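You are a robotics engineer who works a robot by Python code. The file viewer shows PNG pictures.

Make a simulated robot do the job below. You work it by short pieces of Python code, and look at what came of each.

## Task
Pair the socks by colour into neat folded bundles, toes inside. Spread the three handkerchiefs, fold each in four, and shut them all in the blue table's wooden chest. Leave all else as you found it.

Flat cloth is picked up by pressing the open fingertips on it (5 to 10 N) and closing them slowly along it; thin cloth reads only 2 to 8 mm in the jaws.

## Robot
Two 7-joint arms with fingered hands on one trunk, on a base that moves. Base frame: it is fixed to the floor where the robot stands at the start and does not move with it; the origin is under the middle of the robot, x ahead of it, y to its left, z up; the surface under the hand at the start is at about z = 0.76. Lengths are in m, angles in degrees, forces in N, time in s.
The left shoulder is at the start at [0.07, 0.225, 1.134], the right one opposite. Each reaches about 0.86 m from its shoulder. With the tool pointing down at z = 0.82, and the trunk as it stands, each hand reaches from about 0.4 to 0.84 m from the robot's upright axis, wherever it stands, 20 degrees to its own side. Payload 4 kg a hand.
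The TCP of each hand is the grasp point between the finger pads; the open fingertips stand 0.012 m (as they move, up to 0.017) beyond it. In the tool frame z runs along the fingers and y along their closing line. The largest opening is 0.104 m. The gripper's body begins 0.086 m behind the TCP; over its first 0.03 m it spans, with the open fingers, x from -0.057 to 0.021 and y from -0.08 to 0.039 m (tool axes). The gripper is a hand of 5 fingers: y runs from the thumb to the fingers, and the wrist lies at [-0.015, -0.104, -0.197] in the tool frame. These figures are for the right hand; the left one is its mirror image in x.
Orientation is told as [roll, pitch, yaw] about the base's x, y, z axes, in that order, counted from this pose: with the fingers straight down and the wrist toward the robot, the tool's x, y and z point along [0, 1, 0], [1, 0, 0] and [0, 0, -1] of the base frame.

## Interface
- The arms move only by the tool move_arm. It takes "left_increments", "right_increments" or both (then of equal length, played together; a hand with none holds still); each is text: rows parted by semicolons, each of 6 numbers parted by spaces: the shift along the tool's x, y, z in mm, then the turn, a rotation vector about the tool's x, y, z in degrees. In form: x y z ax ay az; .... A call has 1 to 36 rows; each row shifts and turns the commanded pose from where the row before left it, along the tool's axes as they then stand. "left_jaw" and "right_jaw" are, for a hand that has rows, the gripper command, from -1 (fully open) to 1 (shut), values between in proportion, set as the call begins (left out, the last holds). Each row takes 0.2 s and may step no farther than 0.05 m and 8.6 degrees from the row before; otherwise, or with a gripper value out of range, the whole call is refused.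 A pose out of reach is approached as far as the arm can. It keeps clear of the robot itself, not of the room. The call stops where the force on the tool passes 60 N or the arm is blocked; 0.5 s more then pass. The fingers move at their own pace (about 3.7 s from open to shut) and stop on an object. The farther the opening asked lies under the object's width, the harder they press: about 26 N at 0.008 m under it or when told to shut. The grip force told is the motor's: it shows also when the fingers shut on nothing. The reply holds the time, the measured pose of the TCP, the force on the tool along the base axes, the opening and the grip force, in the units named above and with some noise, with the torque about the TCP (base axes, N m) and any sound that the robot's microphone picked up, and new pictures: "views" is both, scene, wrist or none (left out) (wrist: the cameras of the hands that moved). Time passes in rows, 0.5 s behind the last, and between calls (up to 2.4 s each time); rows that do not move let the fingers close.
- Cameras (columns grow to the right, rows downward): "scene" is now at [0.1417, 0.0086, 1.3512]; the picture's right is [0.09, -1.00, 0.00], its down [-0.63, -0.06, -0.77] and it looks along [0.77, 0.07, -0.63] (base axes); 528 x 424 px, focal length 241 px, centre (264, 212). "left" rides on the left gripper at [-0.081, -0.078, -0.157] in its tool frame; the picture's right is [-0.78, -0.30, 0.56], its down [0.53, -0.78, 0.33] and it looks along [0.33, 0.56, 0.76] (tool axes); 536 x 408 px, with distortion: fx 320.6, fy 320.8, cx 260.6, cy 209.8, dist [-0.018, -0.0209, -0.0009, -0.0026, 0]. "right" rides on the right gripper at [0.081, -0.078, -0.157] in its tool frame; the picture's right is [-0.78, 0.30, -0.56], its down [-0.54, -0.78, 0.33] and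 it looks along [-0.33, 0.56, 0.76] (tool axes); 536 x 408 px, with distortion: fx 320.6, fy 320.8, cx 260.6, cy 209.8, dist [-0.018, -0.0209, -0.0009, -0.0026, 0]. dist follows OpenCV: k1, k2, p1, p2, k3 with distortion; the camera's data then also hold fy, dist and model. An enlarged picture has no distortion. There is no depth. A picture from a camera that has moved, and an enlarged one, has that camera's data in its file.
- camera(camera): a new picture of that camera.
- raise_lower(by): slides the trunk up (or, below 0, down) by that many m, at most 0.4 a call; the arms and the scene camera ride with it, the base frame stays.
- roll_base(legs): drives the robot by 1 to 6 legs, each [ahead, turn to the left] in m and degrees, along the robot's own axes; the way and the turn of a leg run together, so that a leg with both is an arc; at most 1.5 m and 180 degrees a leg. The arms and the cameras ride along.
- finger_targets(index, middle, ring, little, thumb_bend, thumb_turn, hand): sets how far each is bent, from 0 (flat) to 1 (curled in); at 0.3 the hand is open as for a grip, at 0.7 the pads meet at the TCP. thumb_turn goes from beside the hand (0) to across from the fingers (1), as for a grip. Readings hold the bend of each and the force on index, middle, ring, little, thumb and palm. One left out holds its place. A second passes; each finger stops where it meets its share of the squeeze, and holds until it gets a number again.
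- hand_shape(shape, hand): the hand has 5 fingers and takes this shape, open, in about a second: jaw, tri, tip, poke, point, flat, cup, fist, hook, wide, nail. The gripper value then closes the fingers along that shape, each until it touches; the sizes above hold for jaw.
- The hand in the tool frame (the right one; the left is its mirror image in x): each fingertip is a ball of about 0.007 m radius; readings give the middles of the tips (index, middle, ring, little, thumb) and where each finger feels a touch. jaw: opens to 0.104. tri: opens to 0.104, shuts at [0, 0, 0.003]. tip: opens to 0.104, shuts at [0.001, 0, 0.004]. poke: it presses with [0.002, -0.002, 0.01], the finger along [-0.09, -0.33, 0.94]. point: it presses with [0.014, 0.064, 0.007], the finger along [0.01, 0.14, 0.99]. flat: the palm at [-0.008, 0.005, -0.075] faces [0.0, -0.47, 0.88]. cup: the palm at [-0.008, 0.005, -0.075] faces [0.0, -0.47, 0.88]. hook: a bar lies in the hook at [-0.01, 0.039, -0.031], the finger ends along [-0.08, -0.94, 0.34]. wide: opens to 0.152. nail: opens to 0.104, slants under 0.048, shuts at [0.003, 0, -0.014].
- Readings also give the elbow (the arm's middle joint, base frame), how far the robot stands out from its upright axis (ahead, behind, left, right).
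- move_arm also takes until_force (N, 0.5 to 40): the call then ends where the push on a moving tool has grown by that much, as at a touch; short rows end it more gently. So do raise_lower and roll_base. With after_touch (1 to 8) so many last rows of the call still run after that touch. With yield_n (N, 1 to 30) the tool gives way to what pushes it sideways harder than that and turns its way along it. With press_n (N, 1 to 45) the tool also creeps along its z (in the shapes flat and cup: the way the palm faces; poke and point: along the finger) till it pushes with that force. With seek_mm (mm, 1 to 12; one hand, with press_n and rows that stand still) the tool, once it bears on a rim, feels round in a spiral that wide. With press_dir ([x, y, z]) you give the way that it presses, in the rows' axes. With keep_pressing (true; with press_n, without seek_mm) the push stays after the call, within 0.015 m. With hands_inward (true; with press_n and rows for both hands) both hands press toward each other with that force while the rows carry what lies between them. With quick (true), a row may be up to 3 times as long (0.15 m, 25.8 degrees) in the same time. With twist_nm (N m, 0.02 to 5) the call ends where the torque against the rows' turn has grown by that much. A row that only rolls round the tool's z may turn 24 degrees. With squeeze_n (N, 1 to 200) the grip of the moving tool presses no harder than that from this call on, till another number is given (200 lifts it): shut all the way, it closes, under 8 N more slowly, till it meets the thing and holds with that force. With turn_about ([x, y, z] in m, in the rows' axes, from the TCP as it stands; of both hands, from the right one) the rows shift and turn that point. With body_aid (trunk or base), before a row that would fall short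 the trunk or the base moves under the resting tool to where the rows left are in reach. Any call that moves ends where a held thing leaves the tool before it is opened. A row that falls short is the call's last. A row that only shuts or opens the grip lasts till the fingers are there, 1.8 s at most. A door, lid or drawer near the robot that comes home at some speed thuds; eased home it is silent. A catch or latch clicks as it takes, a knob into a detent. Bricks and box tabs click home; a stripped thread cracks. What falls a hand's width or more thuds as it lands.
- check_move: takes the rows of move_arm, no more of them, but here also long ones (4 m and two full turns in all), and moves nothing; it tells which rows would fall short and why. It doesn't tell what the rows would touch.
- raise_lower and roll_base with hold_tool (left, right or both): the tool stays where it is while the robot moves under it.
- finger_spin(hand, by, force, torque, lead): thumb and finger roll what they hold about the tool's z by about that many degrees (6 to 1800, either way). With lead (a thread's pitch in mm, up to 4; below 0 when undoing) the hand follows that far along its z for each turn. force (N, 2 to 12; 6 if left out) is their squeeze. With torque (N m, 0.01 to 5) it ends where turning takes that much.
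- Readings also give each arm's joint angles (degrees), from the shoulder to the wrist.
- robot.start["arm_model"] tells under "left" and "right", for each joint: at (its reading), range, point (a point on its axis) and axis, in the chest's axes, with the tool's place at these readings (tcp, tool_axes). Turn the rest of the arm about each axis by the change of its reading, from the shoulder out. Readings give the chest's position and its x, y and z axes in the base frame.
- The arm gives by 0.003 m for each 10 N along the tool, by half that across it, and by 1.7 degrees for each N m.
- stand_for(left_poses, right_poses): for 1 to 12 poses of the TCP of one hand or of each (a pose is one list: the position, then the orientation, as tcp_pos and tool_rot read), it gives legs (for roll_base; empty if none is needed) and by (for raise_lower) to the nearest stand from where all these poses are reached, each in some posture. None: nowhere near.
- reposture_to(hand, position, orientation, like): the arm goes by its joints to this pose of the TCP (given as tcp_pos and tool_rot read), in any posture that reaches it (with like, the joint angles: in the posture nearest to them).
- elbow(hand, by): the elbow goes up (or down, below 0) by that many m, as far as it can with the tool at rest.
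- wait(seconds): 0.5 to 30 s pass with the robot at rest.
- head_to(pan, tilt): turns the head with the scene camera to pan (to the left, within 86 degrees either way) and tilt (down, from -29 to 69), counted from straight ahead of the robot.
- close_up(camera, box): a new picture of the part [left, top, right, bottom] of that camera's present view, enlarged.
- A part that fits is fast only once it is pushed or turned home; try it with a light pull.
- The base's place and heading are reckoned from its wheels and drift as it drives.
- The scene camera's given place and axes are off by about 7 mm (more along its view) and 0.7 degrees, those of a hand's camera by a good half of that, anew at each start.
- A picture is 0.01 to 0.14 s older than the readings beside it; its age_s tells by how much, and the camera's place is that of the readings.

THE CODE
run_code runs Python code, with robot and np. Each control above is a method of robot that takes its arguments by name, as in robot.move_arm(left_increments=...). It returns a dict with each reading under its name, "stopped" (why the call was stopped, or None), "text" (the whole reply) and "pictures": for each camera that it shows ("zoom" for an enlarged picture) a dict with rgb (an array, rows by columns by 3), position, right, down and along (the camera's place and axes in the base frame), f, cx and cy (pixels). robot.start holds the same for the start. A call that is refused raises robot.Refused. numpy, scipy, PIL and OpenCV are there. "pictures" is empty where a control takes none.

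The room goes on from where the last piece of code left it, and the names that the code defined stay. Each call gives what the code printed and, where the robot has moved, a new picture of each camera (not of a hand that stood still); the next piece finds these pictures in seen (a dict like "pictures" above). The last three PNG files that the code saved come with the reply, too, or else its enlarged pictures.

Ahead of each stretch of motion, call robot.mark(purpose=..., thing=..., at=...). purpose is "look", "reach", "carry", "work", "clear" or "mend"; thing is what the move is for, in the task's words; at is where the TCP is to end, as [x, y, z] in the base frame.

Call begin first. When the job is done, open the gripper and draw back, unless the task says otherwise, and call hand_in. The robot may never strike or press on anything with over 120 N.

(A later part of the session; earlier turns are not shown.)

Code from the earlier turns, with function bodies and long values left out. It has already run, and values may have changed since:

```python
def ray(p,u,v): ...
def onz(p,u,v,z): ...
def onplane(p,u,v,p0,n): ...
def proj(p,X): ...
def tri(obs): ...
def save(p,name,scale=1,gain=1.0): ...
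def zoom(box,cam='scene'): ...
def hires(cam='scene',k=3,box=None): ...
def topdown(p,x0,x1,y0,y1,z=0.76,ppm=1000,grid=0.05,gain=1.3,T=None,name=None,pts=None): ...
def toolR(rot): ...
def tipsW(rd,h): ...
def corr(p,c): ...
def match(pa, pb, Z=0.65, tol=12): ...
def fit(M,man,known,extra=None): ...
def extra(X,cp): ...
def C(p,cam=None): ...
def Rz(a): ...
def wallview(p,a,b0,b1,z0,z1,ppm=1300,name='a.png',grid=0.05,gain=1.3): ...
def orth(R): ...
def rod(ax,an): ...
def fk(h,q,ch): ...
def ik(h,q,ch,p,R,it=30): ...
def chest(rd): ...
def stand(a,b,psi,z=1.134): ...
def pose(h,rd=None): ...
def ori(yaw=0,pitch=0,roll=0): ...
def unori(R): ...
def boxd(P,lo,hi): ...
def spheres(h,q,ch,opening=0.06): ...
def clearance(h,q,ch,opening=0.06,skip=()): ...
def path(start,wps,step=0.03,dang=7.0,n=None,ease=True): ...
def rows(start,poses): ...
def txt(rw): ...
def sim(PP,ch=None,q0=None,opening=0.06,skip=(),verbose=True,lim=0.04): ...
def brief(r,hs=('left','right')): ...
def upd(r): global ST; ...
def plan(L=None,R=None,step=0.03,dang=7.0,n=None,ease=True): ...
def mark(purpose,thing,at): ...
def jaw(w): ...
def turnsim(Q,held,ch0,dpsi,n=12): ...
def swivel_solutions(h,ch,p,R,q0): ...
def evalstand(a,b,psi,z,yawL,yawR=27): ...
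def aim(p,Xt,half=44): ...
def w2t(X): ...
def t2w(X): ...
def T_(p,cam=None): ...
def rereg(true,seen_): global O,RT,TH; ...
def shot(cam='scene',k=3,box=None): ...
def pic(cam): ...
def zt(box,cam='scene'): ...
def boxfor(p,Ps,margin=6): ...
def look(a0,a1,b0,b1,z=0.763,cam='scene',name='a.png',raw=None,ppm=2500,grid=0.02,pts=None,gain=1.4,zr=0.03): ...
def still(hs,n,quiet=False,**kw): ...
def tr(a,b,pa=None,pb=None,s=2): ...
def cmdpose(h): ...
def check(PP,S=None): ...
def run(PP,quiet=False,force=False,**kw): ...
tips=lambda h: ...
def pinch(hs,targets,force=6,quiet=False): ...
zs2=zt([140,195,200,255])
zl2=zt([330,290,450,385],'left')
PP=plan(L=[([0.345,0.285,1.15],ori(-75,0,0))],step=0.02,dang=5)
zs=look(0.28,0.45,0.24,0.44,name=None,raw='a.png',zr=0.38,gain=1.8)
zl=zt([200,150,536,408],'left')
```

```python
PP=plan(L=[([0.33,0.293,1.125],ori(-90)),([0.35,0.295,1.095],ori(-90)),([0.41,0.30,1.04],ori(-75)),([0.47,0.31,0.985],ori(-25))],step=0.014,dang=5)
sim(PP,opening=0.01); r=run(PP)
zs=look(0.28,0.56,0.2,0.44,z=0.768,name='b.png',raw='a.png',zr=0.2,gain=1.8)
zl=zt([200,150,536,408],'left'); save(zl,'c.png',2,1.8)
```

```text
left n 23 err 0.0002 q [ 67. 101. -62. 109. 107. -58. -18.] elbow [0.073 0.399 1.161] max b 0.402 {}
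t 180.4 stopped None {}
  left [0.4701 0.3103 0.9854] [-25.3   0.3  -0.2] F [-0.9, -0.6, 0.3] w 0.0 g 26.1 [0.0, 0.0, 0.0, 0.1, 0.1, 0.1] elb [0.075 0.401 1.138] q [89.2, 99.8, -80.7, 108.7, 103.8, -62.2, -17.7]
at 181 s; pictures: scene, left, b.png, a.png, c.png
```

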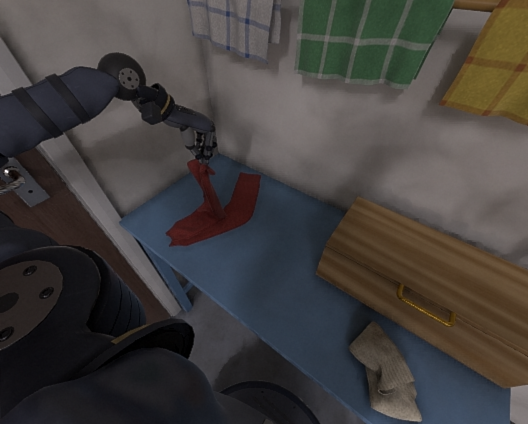

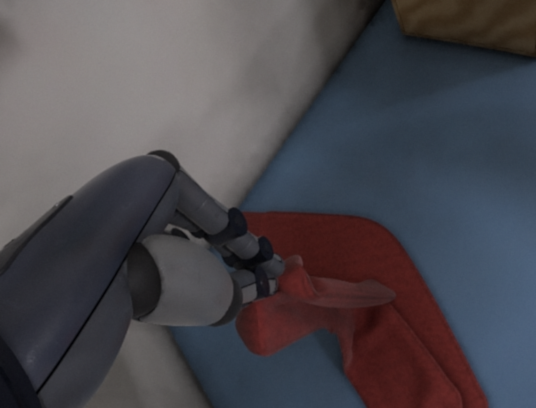

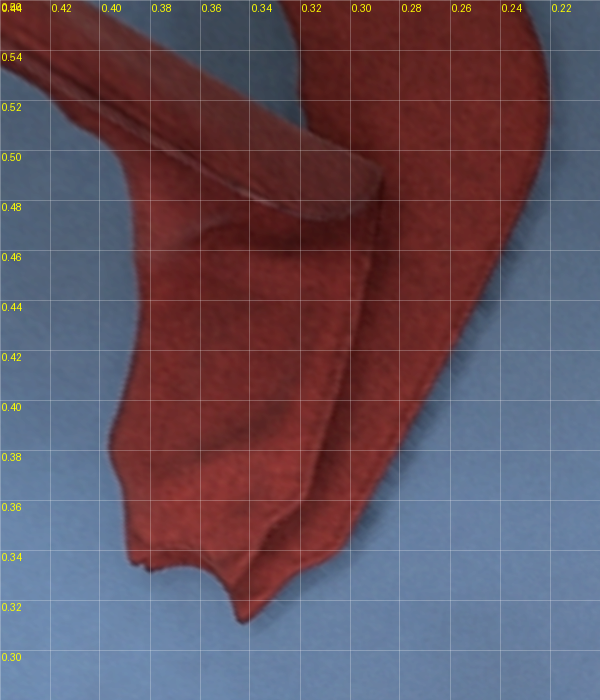

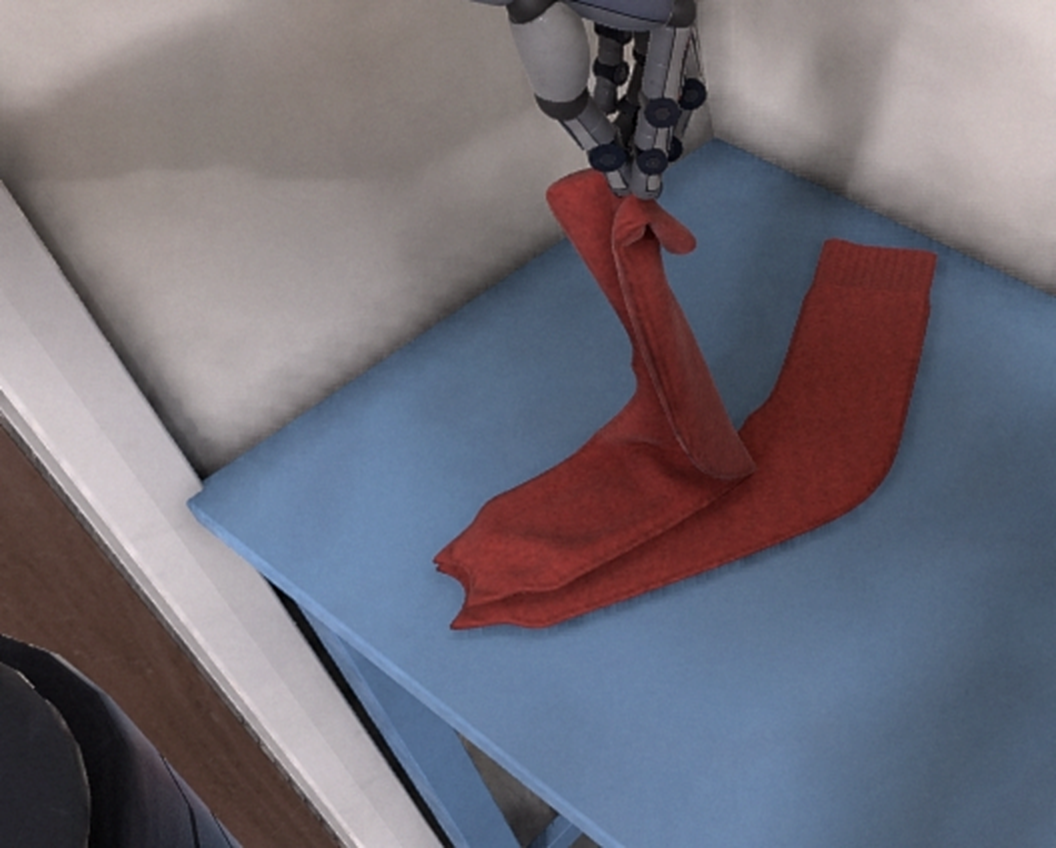

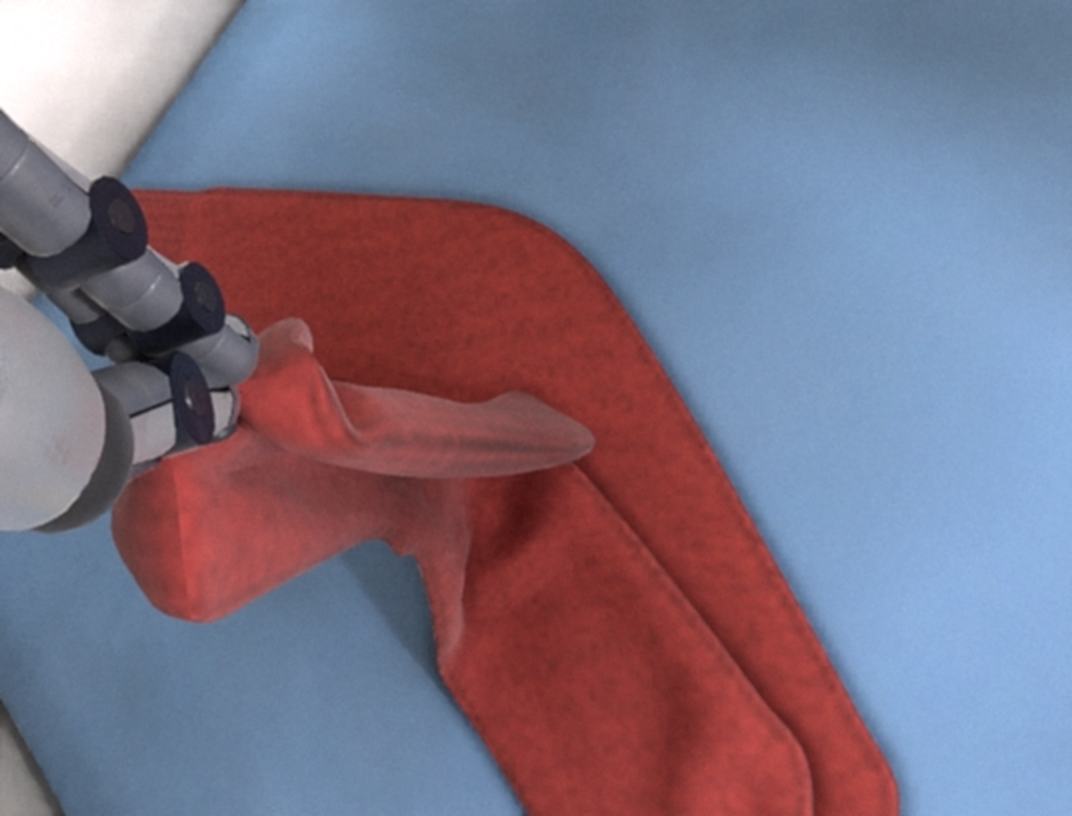

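```python
PP=plan(L=[([0.468,0.275,1.005],ori(5)),([0.485,0.255,0.985],ori(25)),([0.52,0.265,0.945],ori(30))],step=0.012,dang=5)
sim(PP,opening=0.01); r=run(PP)
zs=look(0.28,0.60,0.2,0.44,z=0.768,name='b.png',raw='a.png',zr=0.2,gain=1.8)
zl=zt([200,150,536,408],'left'); save(zl,'c.png',2,1.8); print(r['left_fingertips'])
```

```text
left n 16 err 0.0002 q [ 82.  84. -81. 121.  56. -78.  70.] elbow [0.164 0.398 1.131] max b 0.402 {}
t 184.2 stopped None {}
  left [0.5201 0.2656 0.9445] [29.9 -0.   0.1] F [-0.3, -0.3, 0.2] w 0.0 g 25.9 [0.0, 0.0, 0.1, 0.0, 0.0, 0.1] elb [0.163 0.398 1.129] q [79.5, 84.5, -77.4, 121.4, 55.7, -78.5, 70.0]
[[-0.0071, -0.0023, 0.0027], [0.0087, 0.0061, 0.0068], [0.0263, -0.0006, -0.0002], [0.0426, 0.0011, -0.012], [0.0034, -0.0014, 0.0014]]
at 185 s; pictures: scene, left, b.png, a.png, c.png
```

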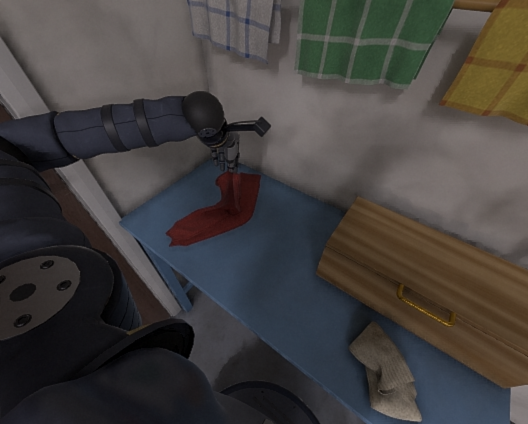

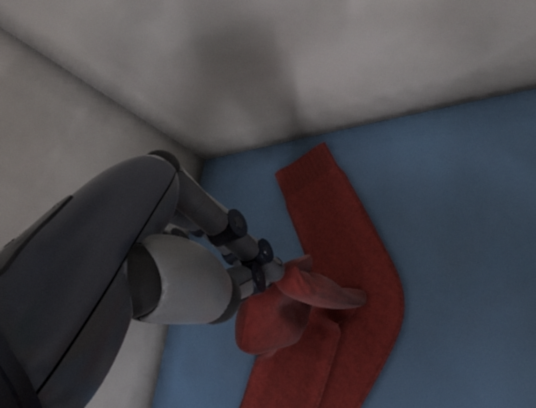

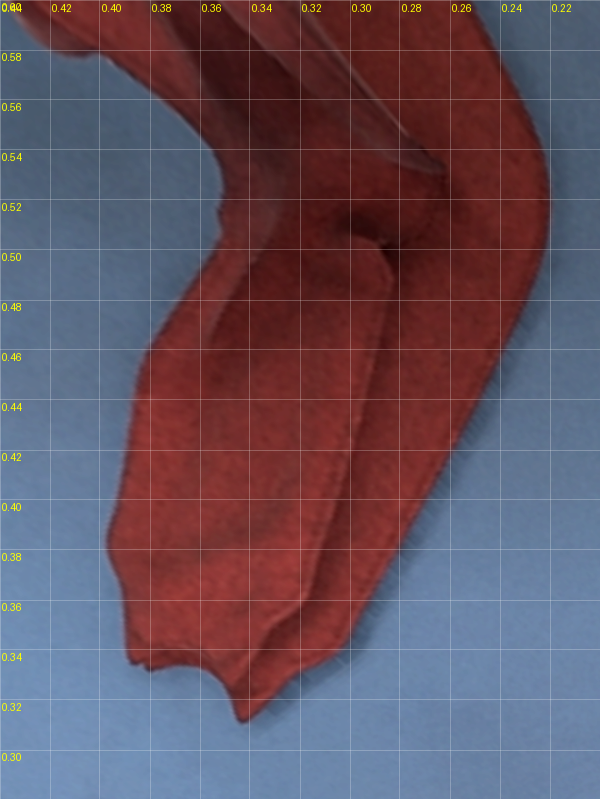

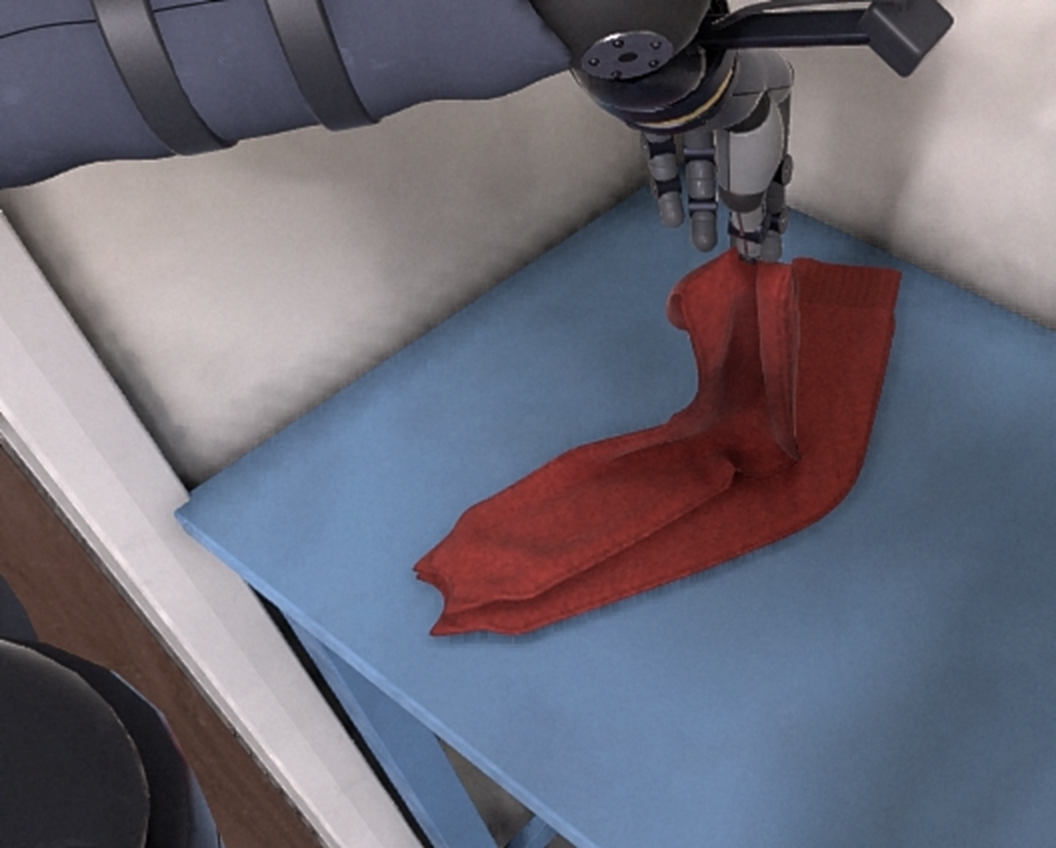

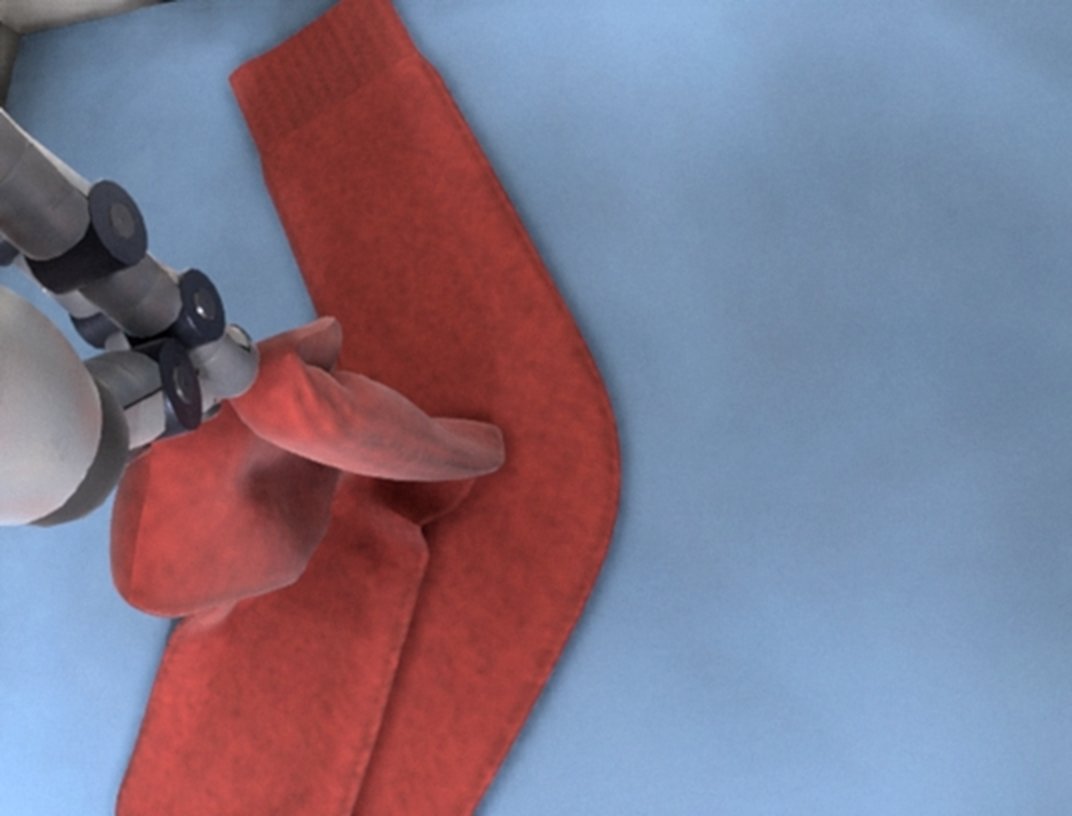

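```python
mark('mend','red sock lying askew on its mate',[0.36,0.29,1.11])
PP=plan(L=[([0.49,0.275,0.99],ori(15)),([0.41,0.29,1.07],ori(-10)),([0.36,0.29,1.112],ori(-25))],step=0.018,dang=6)
sim(PP,opening=0.01); r=run(PP,squeeze_n=12)
zs=look(0.28,0.46,0.22,0.44,z=0.768,name=None,raw='a.png',zr=0.35,gain=1.8)
zl=zt([200,150,536,408],'left'); save(zl,'c.png',2,1.8); print(r['left_fingertips'])
```

```text
left n 15 err 0.0000 q [ 97. 109. -60. 118. 114. -87.  -9.] elbow [0.02  0.39  1.133] max b 0.402 {}
t 188.0 stopped None {}
  left [0.3598 0.2879 1.1118] [-24.6  -0.    0.1] F [0.2, 1.3, -0.8] w 0.0 g 12.6 [0.0, 0.1, 0.0, 0.1, 0.0, 0.1] elb [0.024 0.39  1.126] q [101.6, 108.6, -62.6, 118.6, 112.8, -88.4, -8.0]
[[-0.004, -0.0023, 0.0025], [0.0115, 0.0083, 0.0083], [0.0263, -0.0006, -0.0002], [0.0426, 0.0011, -0.012], [0.0053, 0.0, 0.0009]]
at 189 s; pictures: scene, left, a.png, c.png
```

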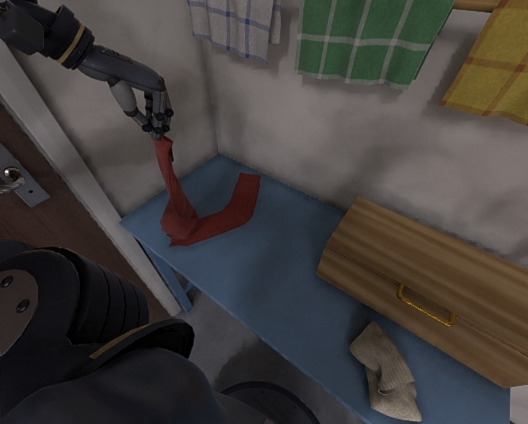

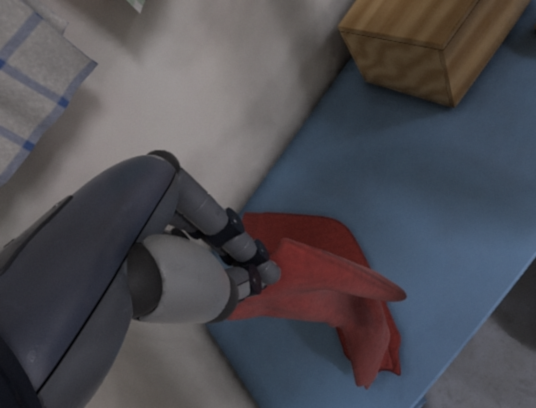

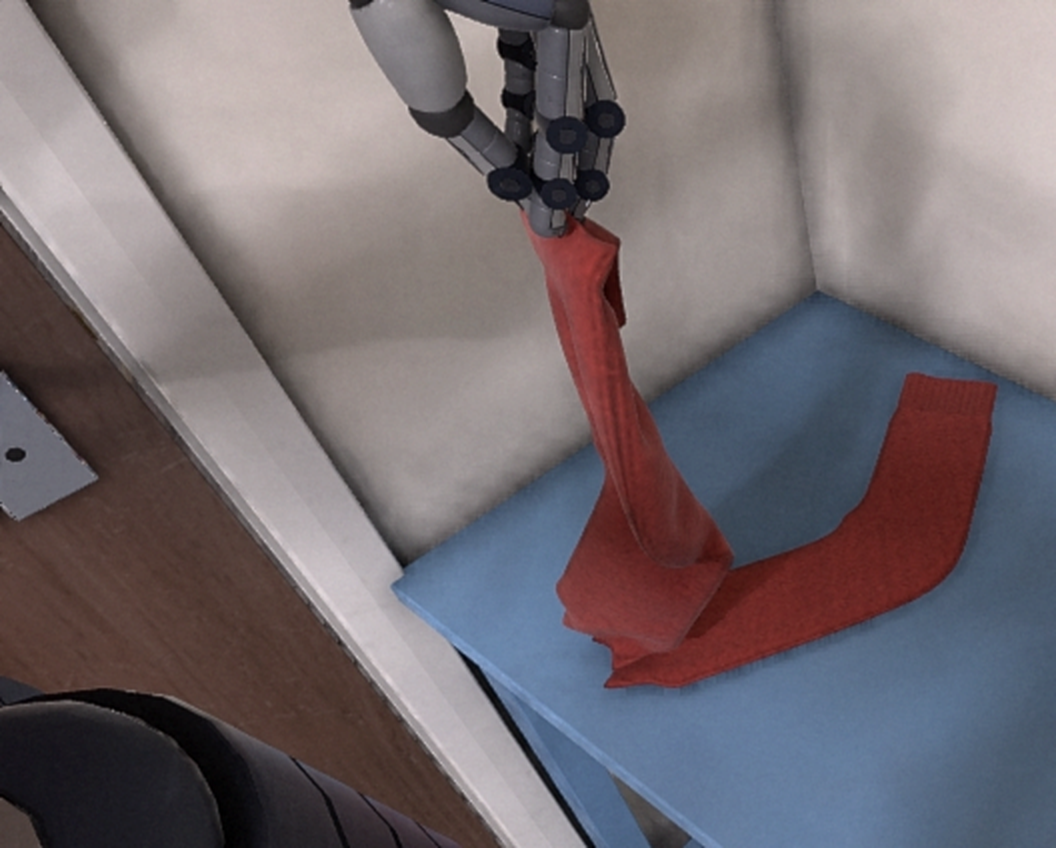

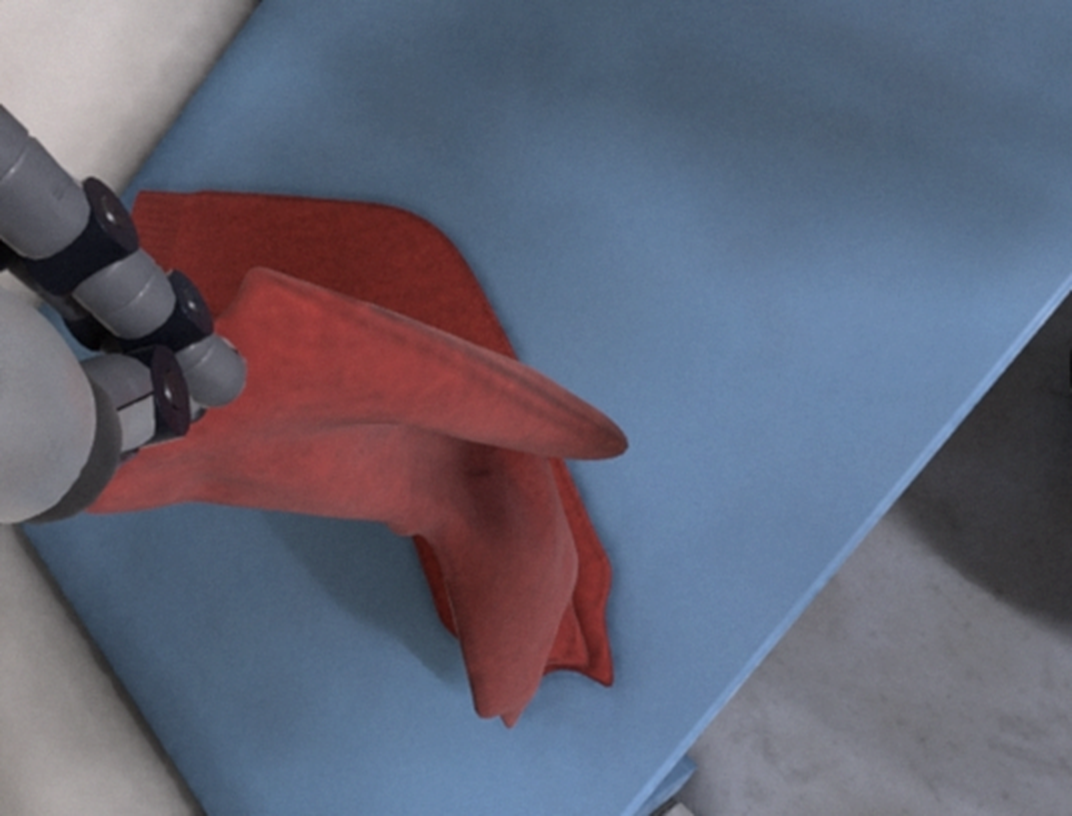

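```python
tr((565,626),(511,727)); tr((557,590),(485,716)); tr((678,648),(577,575)); tr((650,556),(627,443)); tr((620,240),(255,268)); tr((734,563),(560,470)); tr((604,480),(400,527));
```

```text
[0.3241 0.387  0.7895] [0.0024 0.0024]
[0.3277 0.3802 0.829 ] [0.0026 0.0026]
[0.3488 0.3152 0.7879] [0.0058 0.0058]
[0.3274 0.2526 0.9455] [0.0011 0.0011]
[0.3726 0.2669 1.0983] [0.0016 0.0016]
[0.3694 0.273  0.8747] [0.0158 0.0158]
[0.3607 0.3232 0.9385] [0.0061 0.0061]
at 189 s; pictures: none, as the robot has not moved
```

```python
PP=plan(L=[([0.375,0.262,1.112],ori(-55)),([0.415,0.245,1.072],ori(-60)),([0.445,0.245,1.035],ori(-50))],step=0.012,dang=6)
sim(PP,opening=0.01); r=run(PP)
zs=look(0.28,0.56,0.20,0.44,z=0.768,name='b.png',raw='a.png',zr=0.28,gain=1.8)
zl=zt([200,150,536,408],'left'); save(zl,'c.png',2,1.8); print(r['left_fingertips'])
```

```text
left n 15 err 0.0002 q [ 94.  95. -76. 111. 116. -76. -33.] elbow [0.101 0.402 1.139] max b 0.402 {}
t 192.5 stopped None {}
  left [0.4446 0.2449 1.0349] [-50.1  -0.1   0.2] F [0.0, 1.1, -0.3] w 0.0 g 11.9 [0.0, 0.0, 0.0, 0.1, 0.1, 0.0] elb [0.099 0.402 1.14 ] q [91.5, 95.5, -73.4, 111.2, 116.2, -75.4, -32.6]
[[-0.0048, -0.0028, 0.0024], [0.0115, 0.0083, 0.0083], [0.0263, -0.0006, -0.0002], [0.0426, 0.0011, -0.012], [0.0051, 0.0004, 0.0013]]
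at 193 s; pictures: scene, left, b.png, a.png, c.png
```

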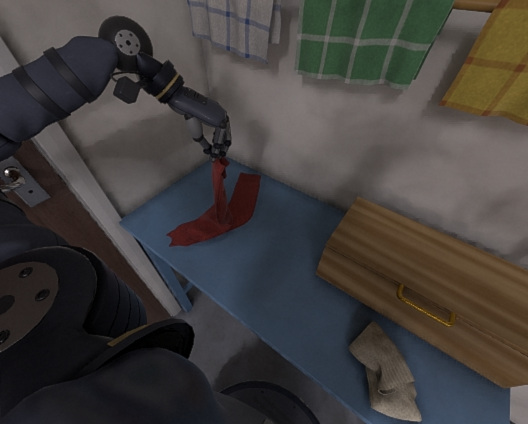

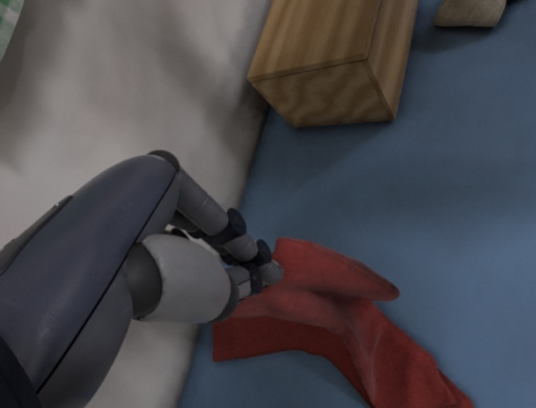

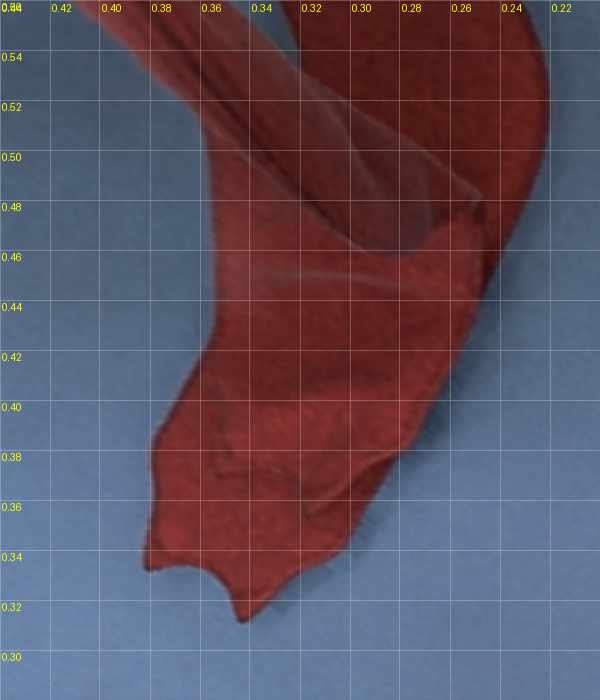

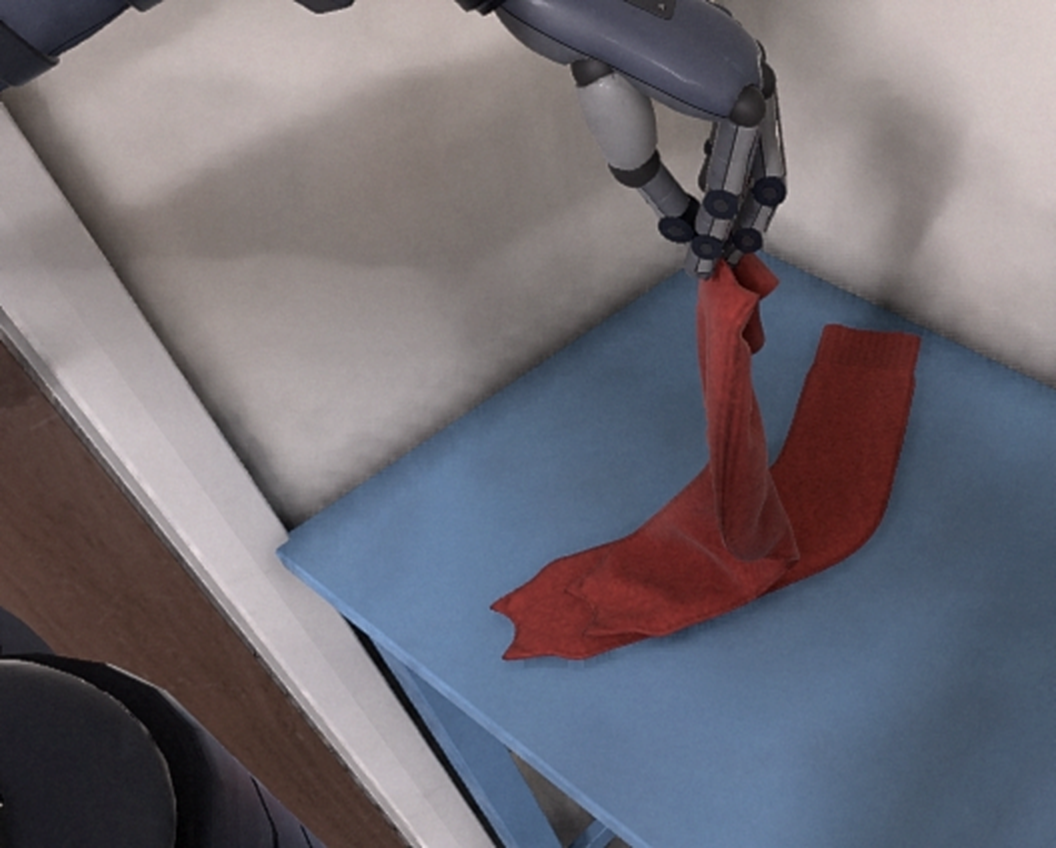

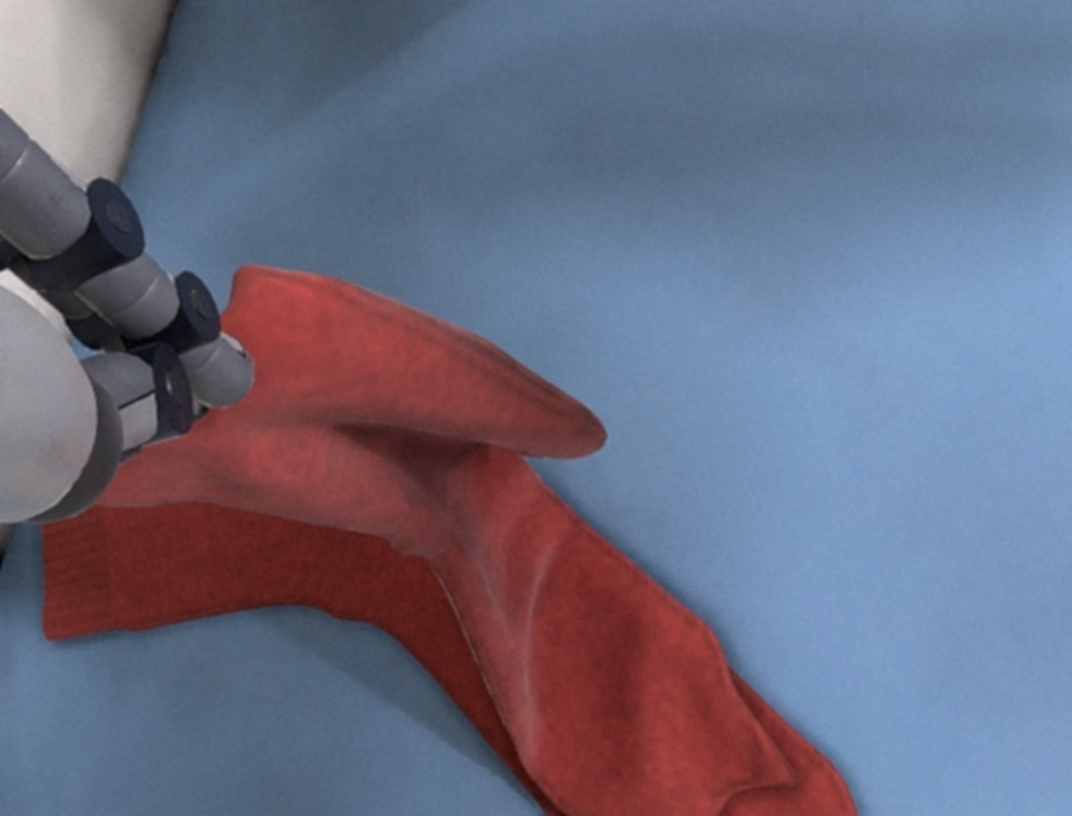

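```python
PP=plan(L=[([0.41,0.25,1.085],ori(-55)),([0.385,0.258,1.135],ori(-60)),([0.345,0.278,1.145],ori(-62))],step=0.016,dang=6)
sim(PP,opening=0.01); r=run(PP); r=upd(robot.wait(seconds=1))
zs=look(0.28,0.42,0.24,0.42,z=0.768,name=None,raw='a.png',zr=0.2,gain=1.8)
zl=zt([250,200,536,408],'left'); save(zl,'c.png',2,1.8)
```

```text
left n 12 err 0.0002 q [ 102.   99.  -60.  105.  130. -104.  -38.] elbow [0.077 0.4   1.137] max b 0.402 {}
t 196.1 stopped None {}
  left [0.3447 0.2786 1.145 ] [-61.8   0.1  -0.1] F [-0.1, -0.2, -2.5] w 0.0 g 11.6 [0.0, 0.1, 0.1, 0.1, 0.0, 0.0] elb [0.078 0.4   1.135] q [105.2, 98.8, -62.8, 105.4, 129.8, -104.0, -37.2]
at 199 s; pictures: scene, left, a.png, c.png
```

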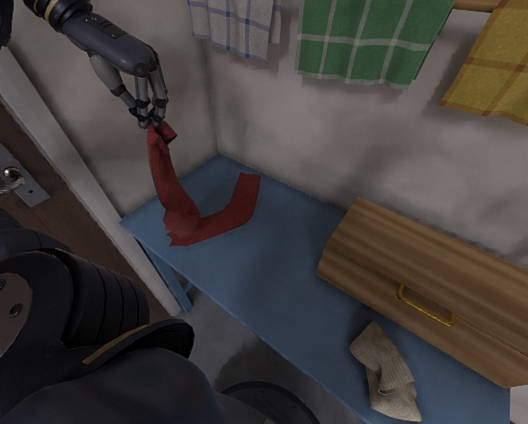

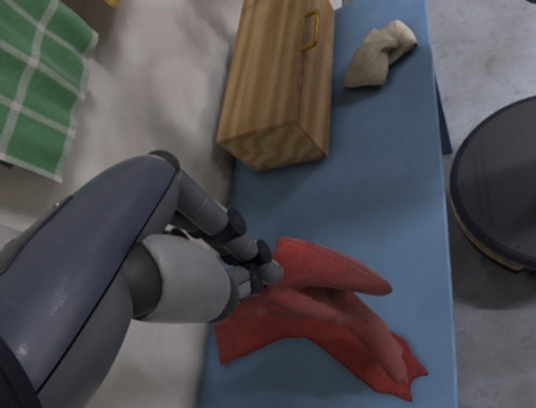

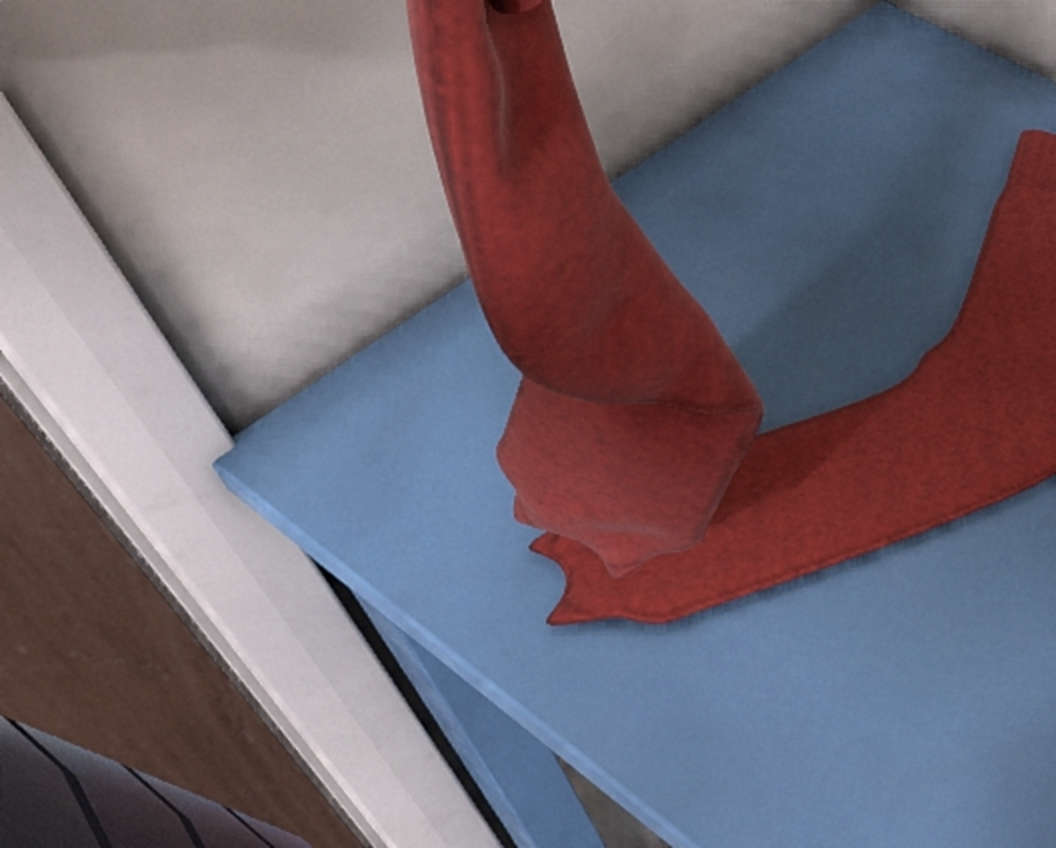

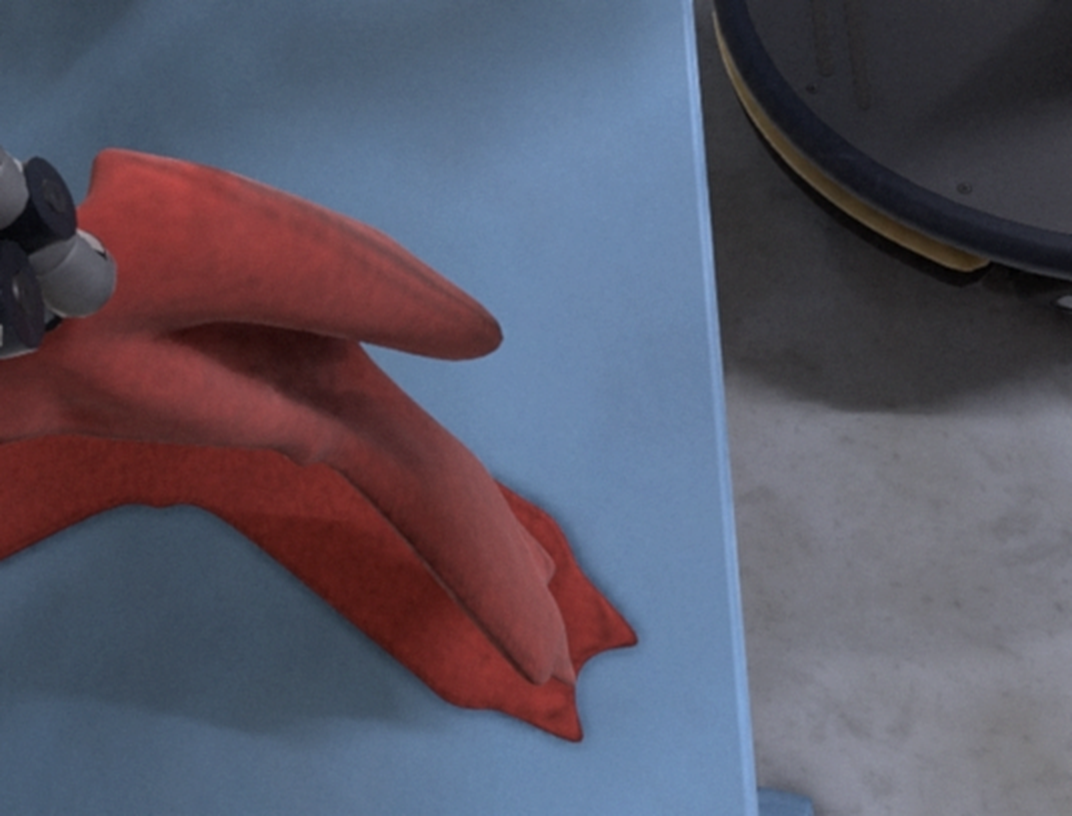

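```python
tr((615,577),(553,572)); tr((515,518),(575,686)); tr((497,456),(540,683)); tr((549,624),(636,643)); tr((520,372),(501,335)); tr((762,412),(360,343));
```

```text
[0.3373 0.3285 0.7821] [0.0018 0.0018]
[0.3252 0.3645 0.809 ] [0.0006 0.0006]
[0.3287 0.3612 0.8484] [0.0003 0.0003]
[0.3124 0.3509 0.7574] [0.0015 0.0015]
[0.3095 0.264  0.9764] [0.0001 0.0001]
[0.3797 0.2568 0.8946] [0.0037 0.0037]
at 199 s; pictures: none, as the robot has not moved
```

```python
mark('carry','red sock onto its mate',[0.657,0.329,0.785])
PP=plan(L=[([0.312,0.294,1.143],ori(-78)),([0.303,0.296,1.133],ori(-82)),([0.335,0.288,1.095],ori(-82)),([0.395,0.275,1.038],ori(-72))],step=0.01,dang=4)
sim(PP,opening=0.01); r=run(PP)
zs=look(0.28,0.56,0.20,0.44,z=0.768,name='b.png',raw='a.png',zr=0.28,gain=1.8)
```

```text
left n 20 err 0.0002 q [ 88.  99. -70. 106. 128. -89. -59.] elbow [0.081 0.401 1.143] max b 0.401 {}
t 203.1 stopped None {}
  left [0.3949 0.2751 1.0373] [-72.1  -0.1  -0.2] F [-3.4, 0.5, -0.4] w 0.0 g 11.8 [0.1, 0.0, 0.1, 0.0, 0.0, 0.1] elb [0.084 0.4   1.138] q [94.3, 98.3, -75.8, 105.5, 127.2, -89.9, -58.6]
at 203 s; pictures: scene, left, b.png, a.png
```

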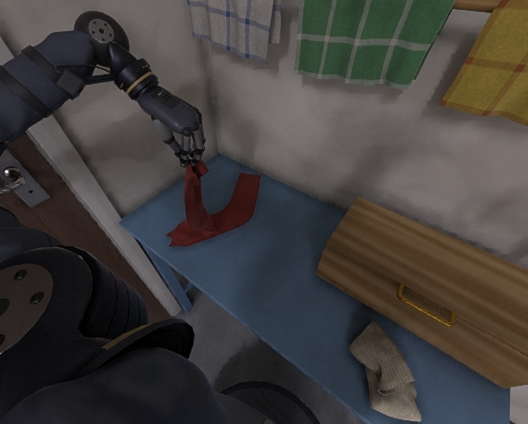

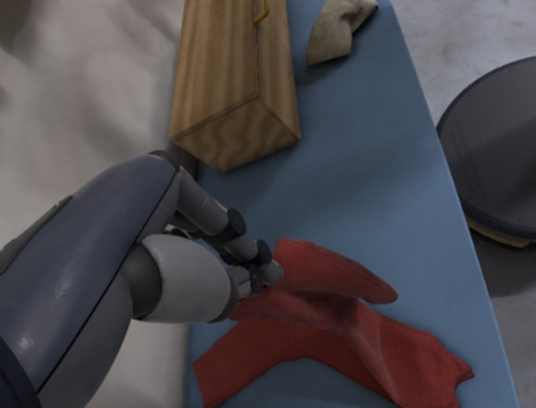

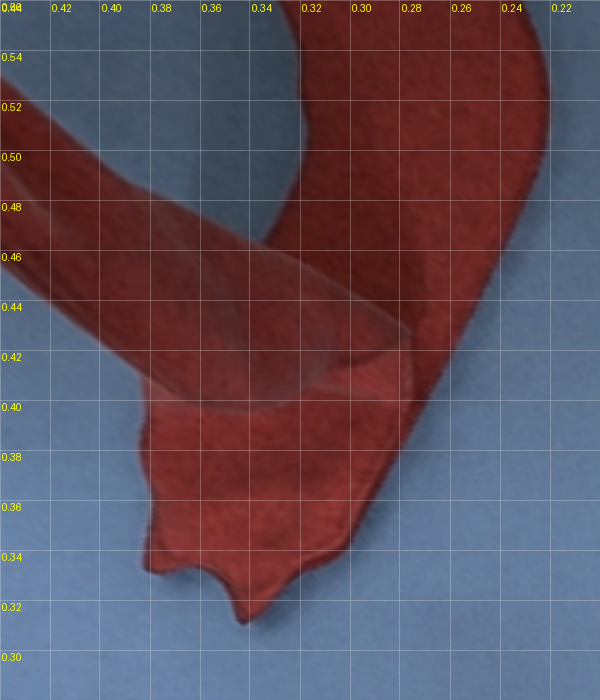

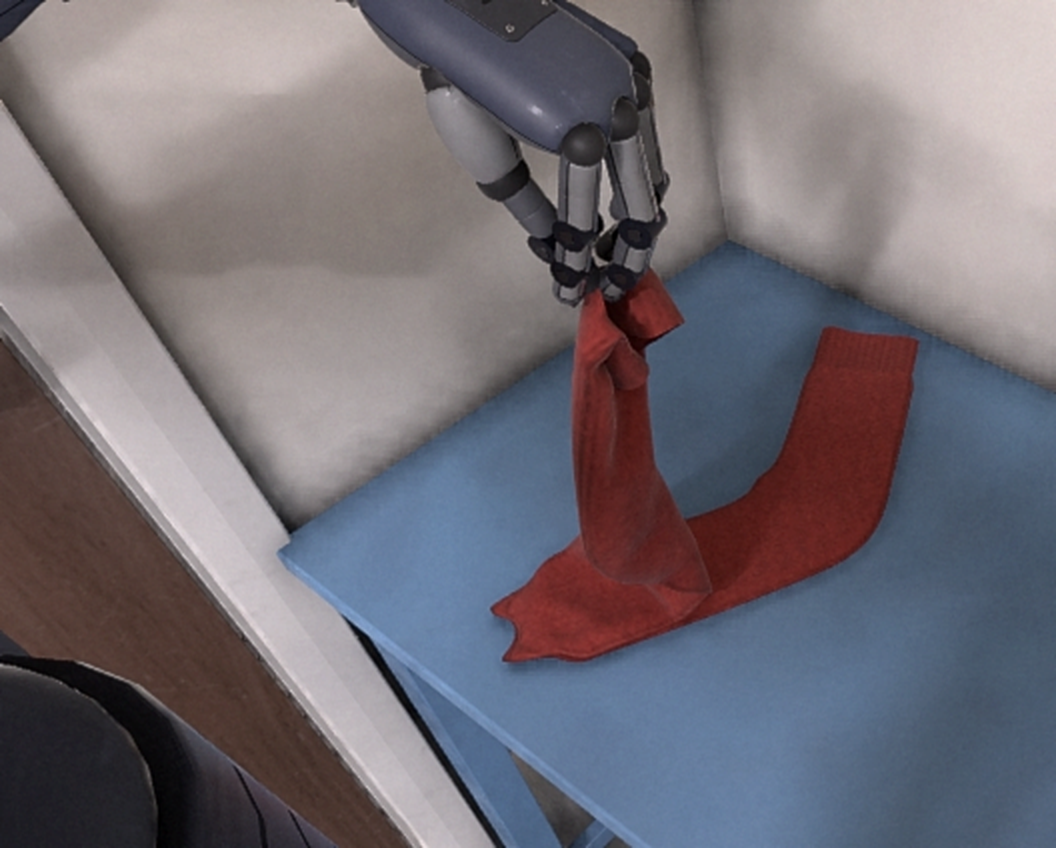

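```python
PP=plan(L=[([0.43,0.275,1.015],ori(-30)),([0.475,0.282,0.98],ori(15)),([0.535,0.298,0.925],ori(30))],step=0.012,dang=6)
sim(PP,opening=0.01); r=run(PP)
zs=look(0.28,0.62,0.20,0.44,z=0.768,name='b.png',raw='a.png',zr=0.18,gain=1.8)
zl=zt([200,150,536,408],'left'); save(zl,'c.png',2,1.8)
```

```text
left n 23 err 0.0001 q [ 80.  85. -81. 115.  55. -72.  66.] elbow [0.16  0.398 1.129] max b 0.402 {}
t 208.3 stopped None {}
  left [0.5356 0.2981 0.9249] [29.6  0.1  0.1] F [-0.3, 0.5, -0.4] w 0.0 g 12.2 [0.0, 0.1, 0.0, 0.0, 0.0, 0.0] elb [0.159 0.398 1.129] q [79.4, 85.2, -81.3, 115.1, 55.0, -71.4, 65.9]
at 209 s; pictures: scene, left, b.png, a.png, c.png
```

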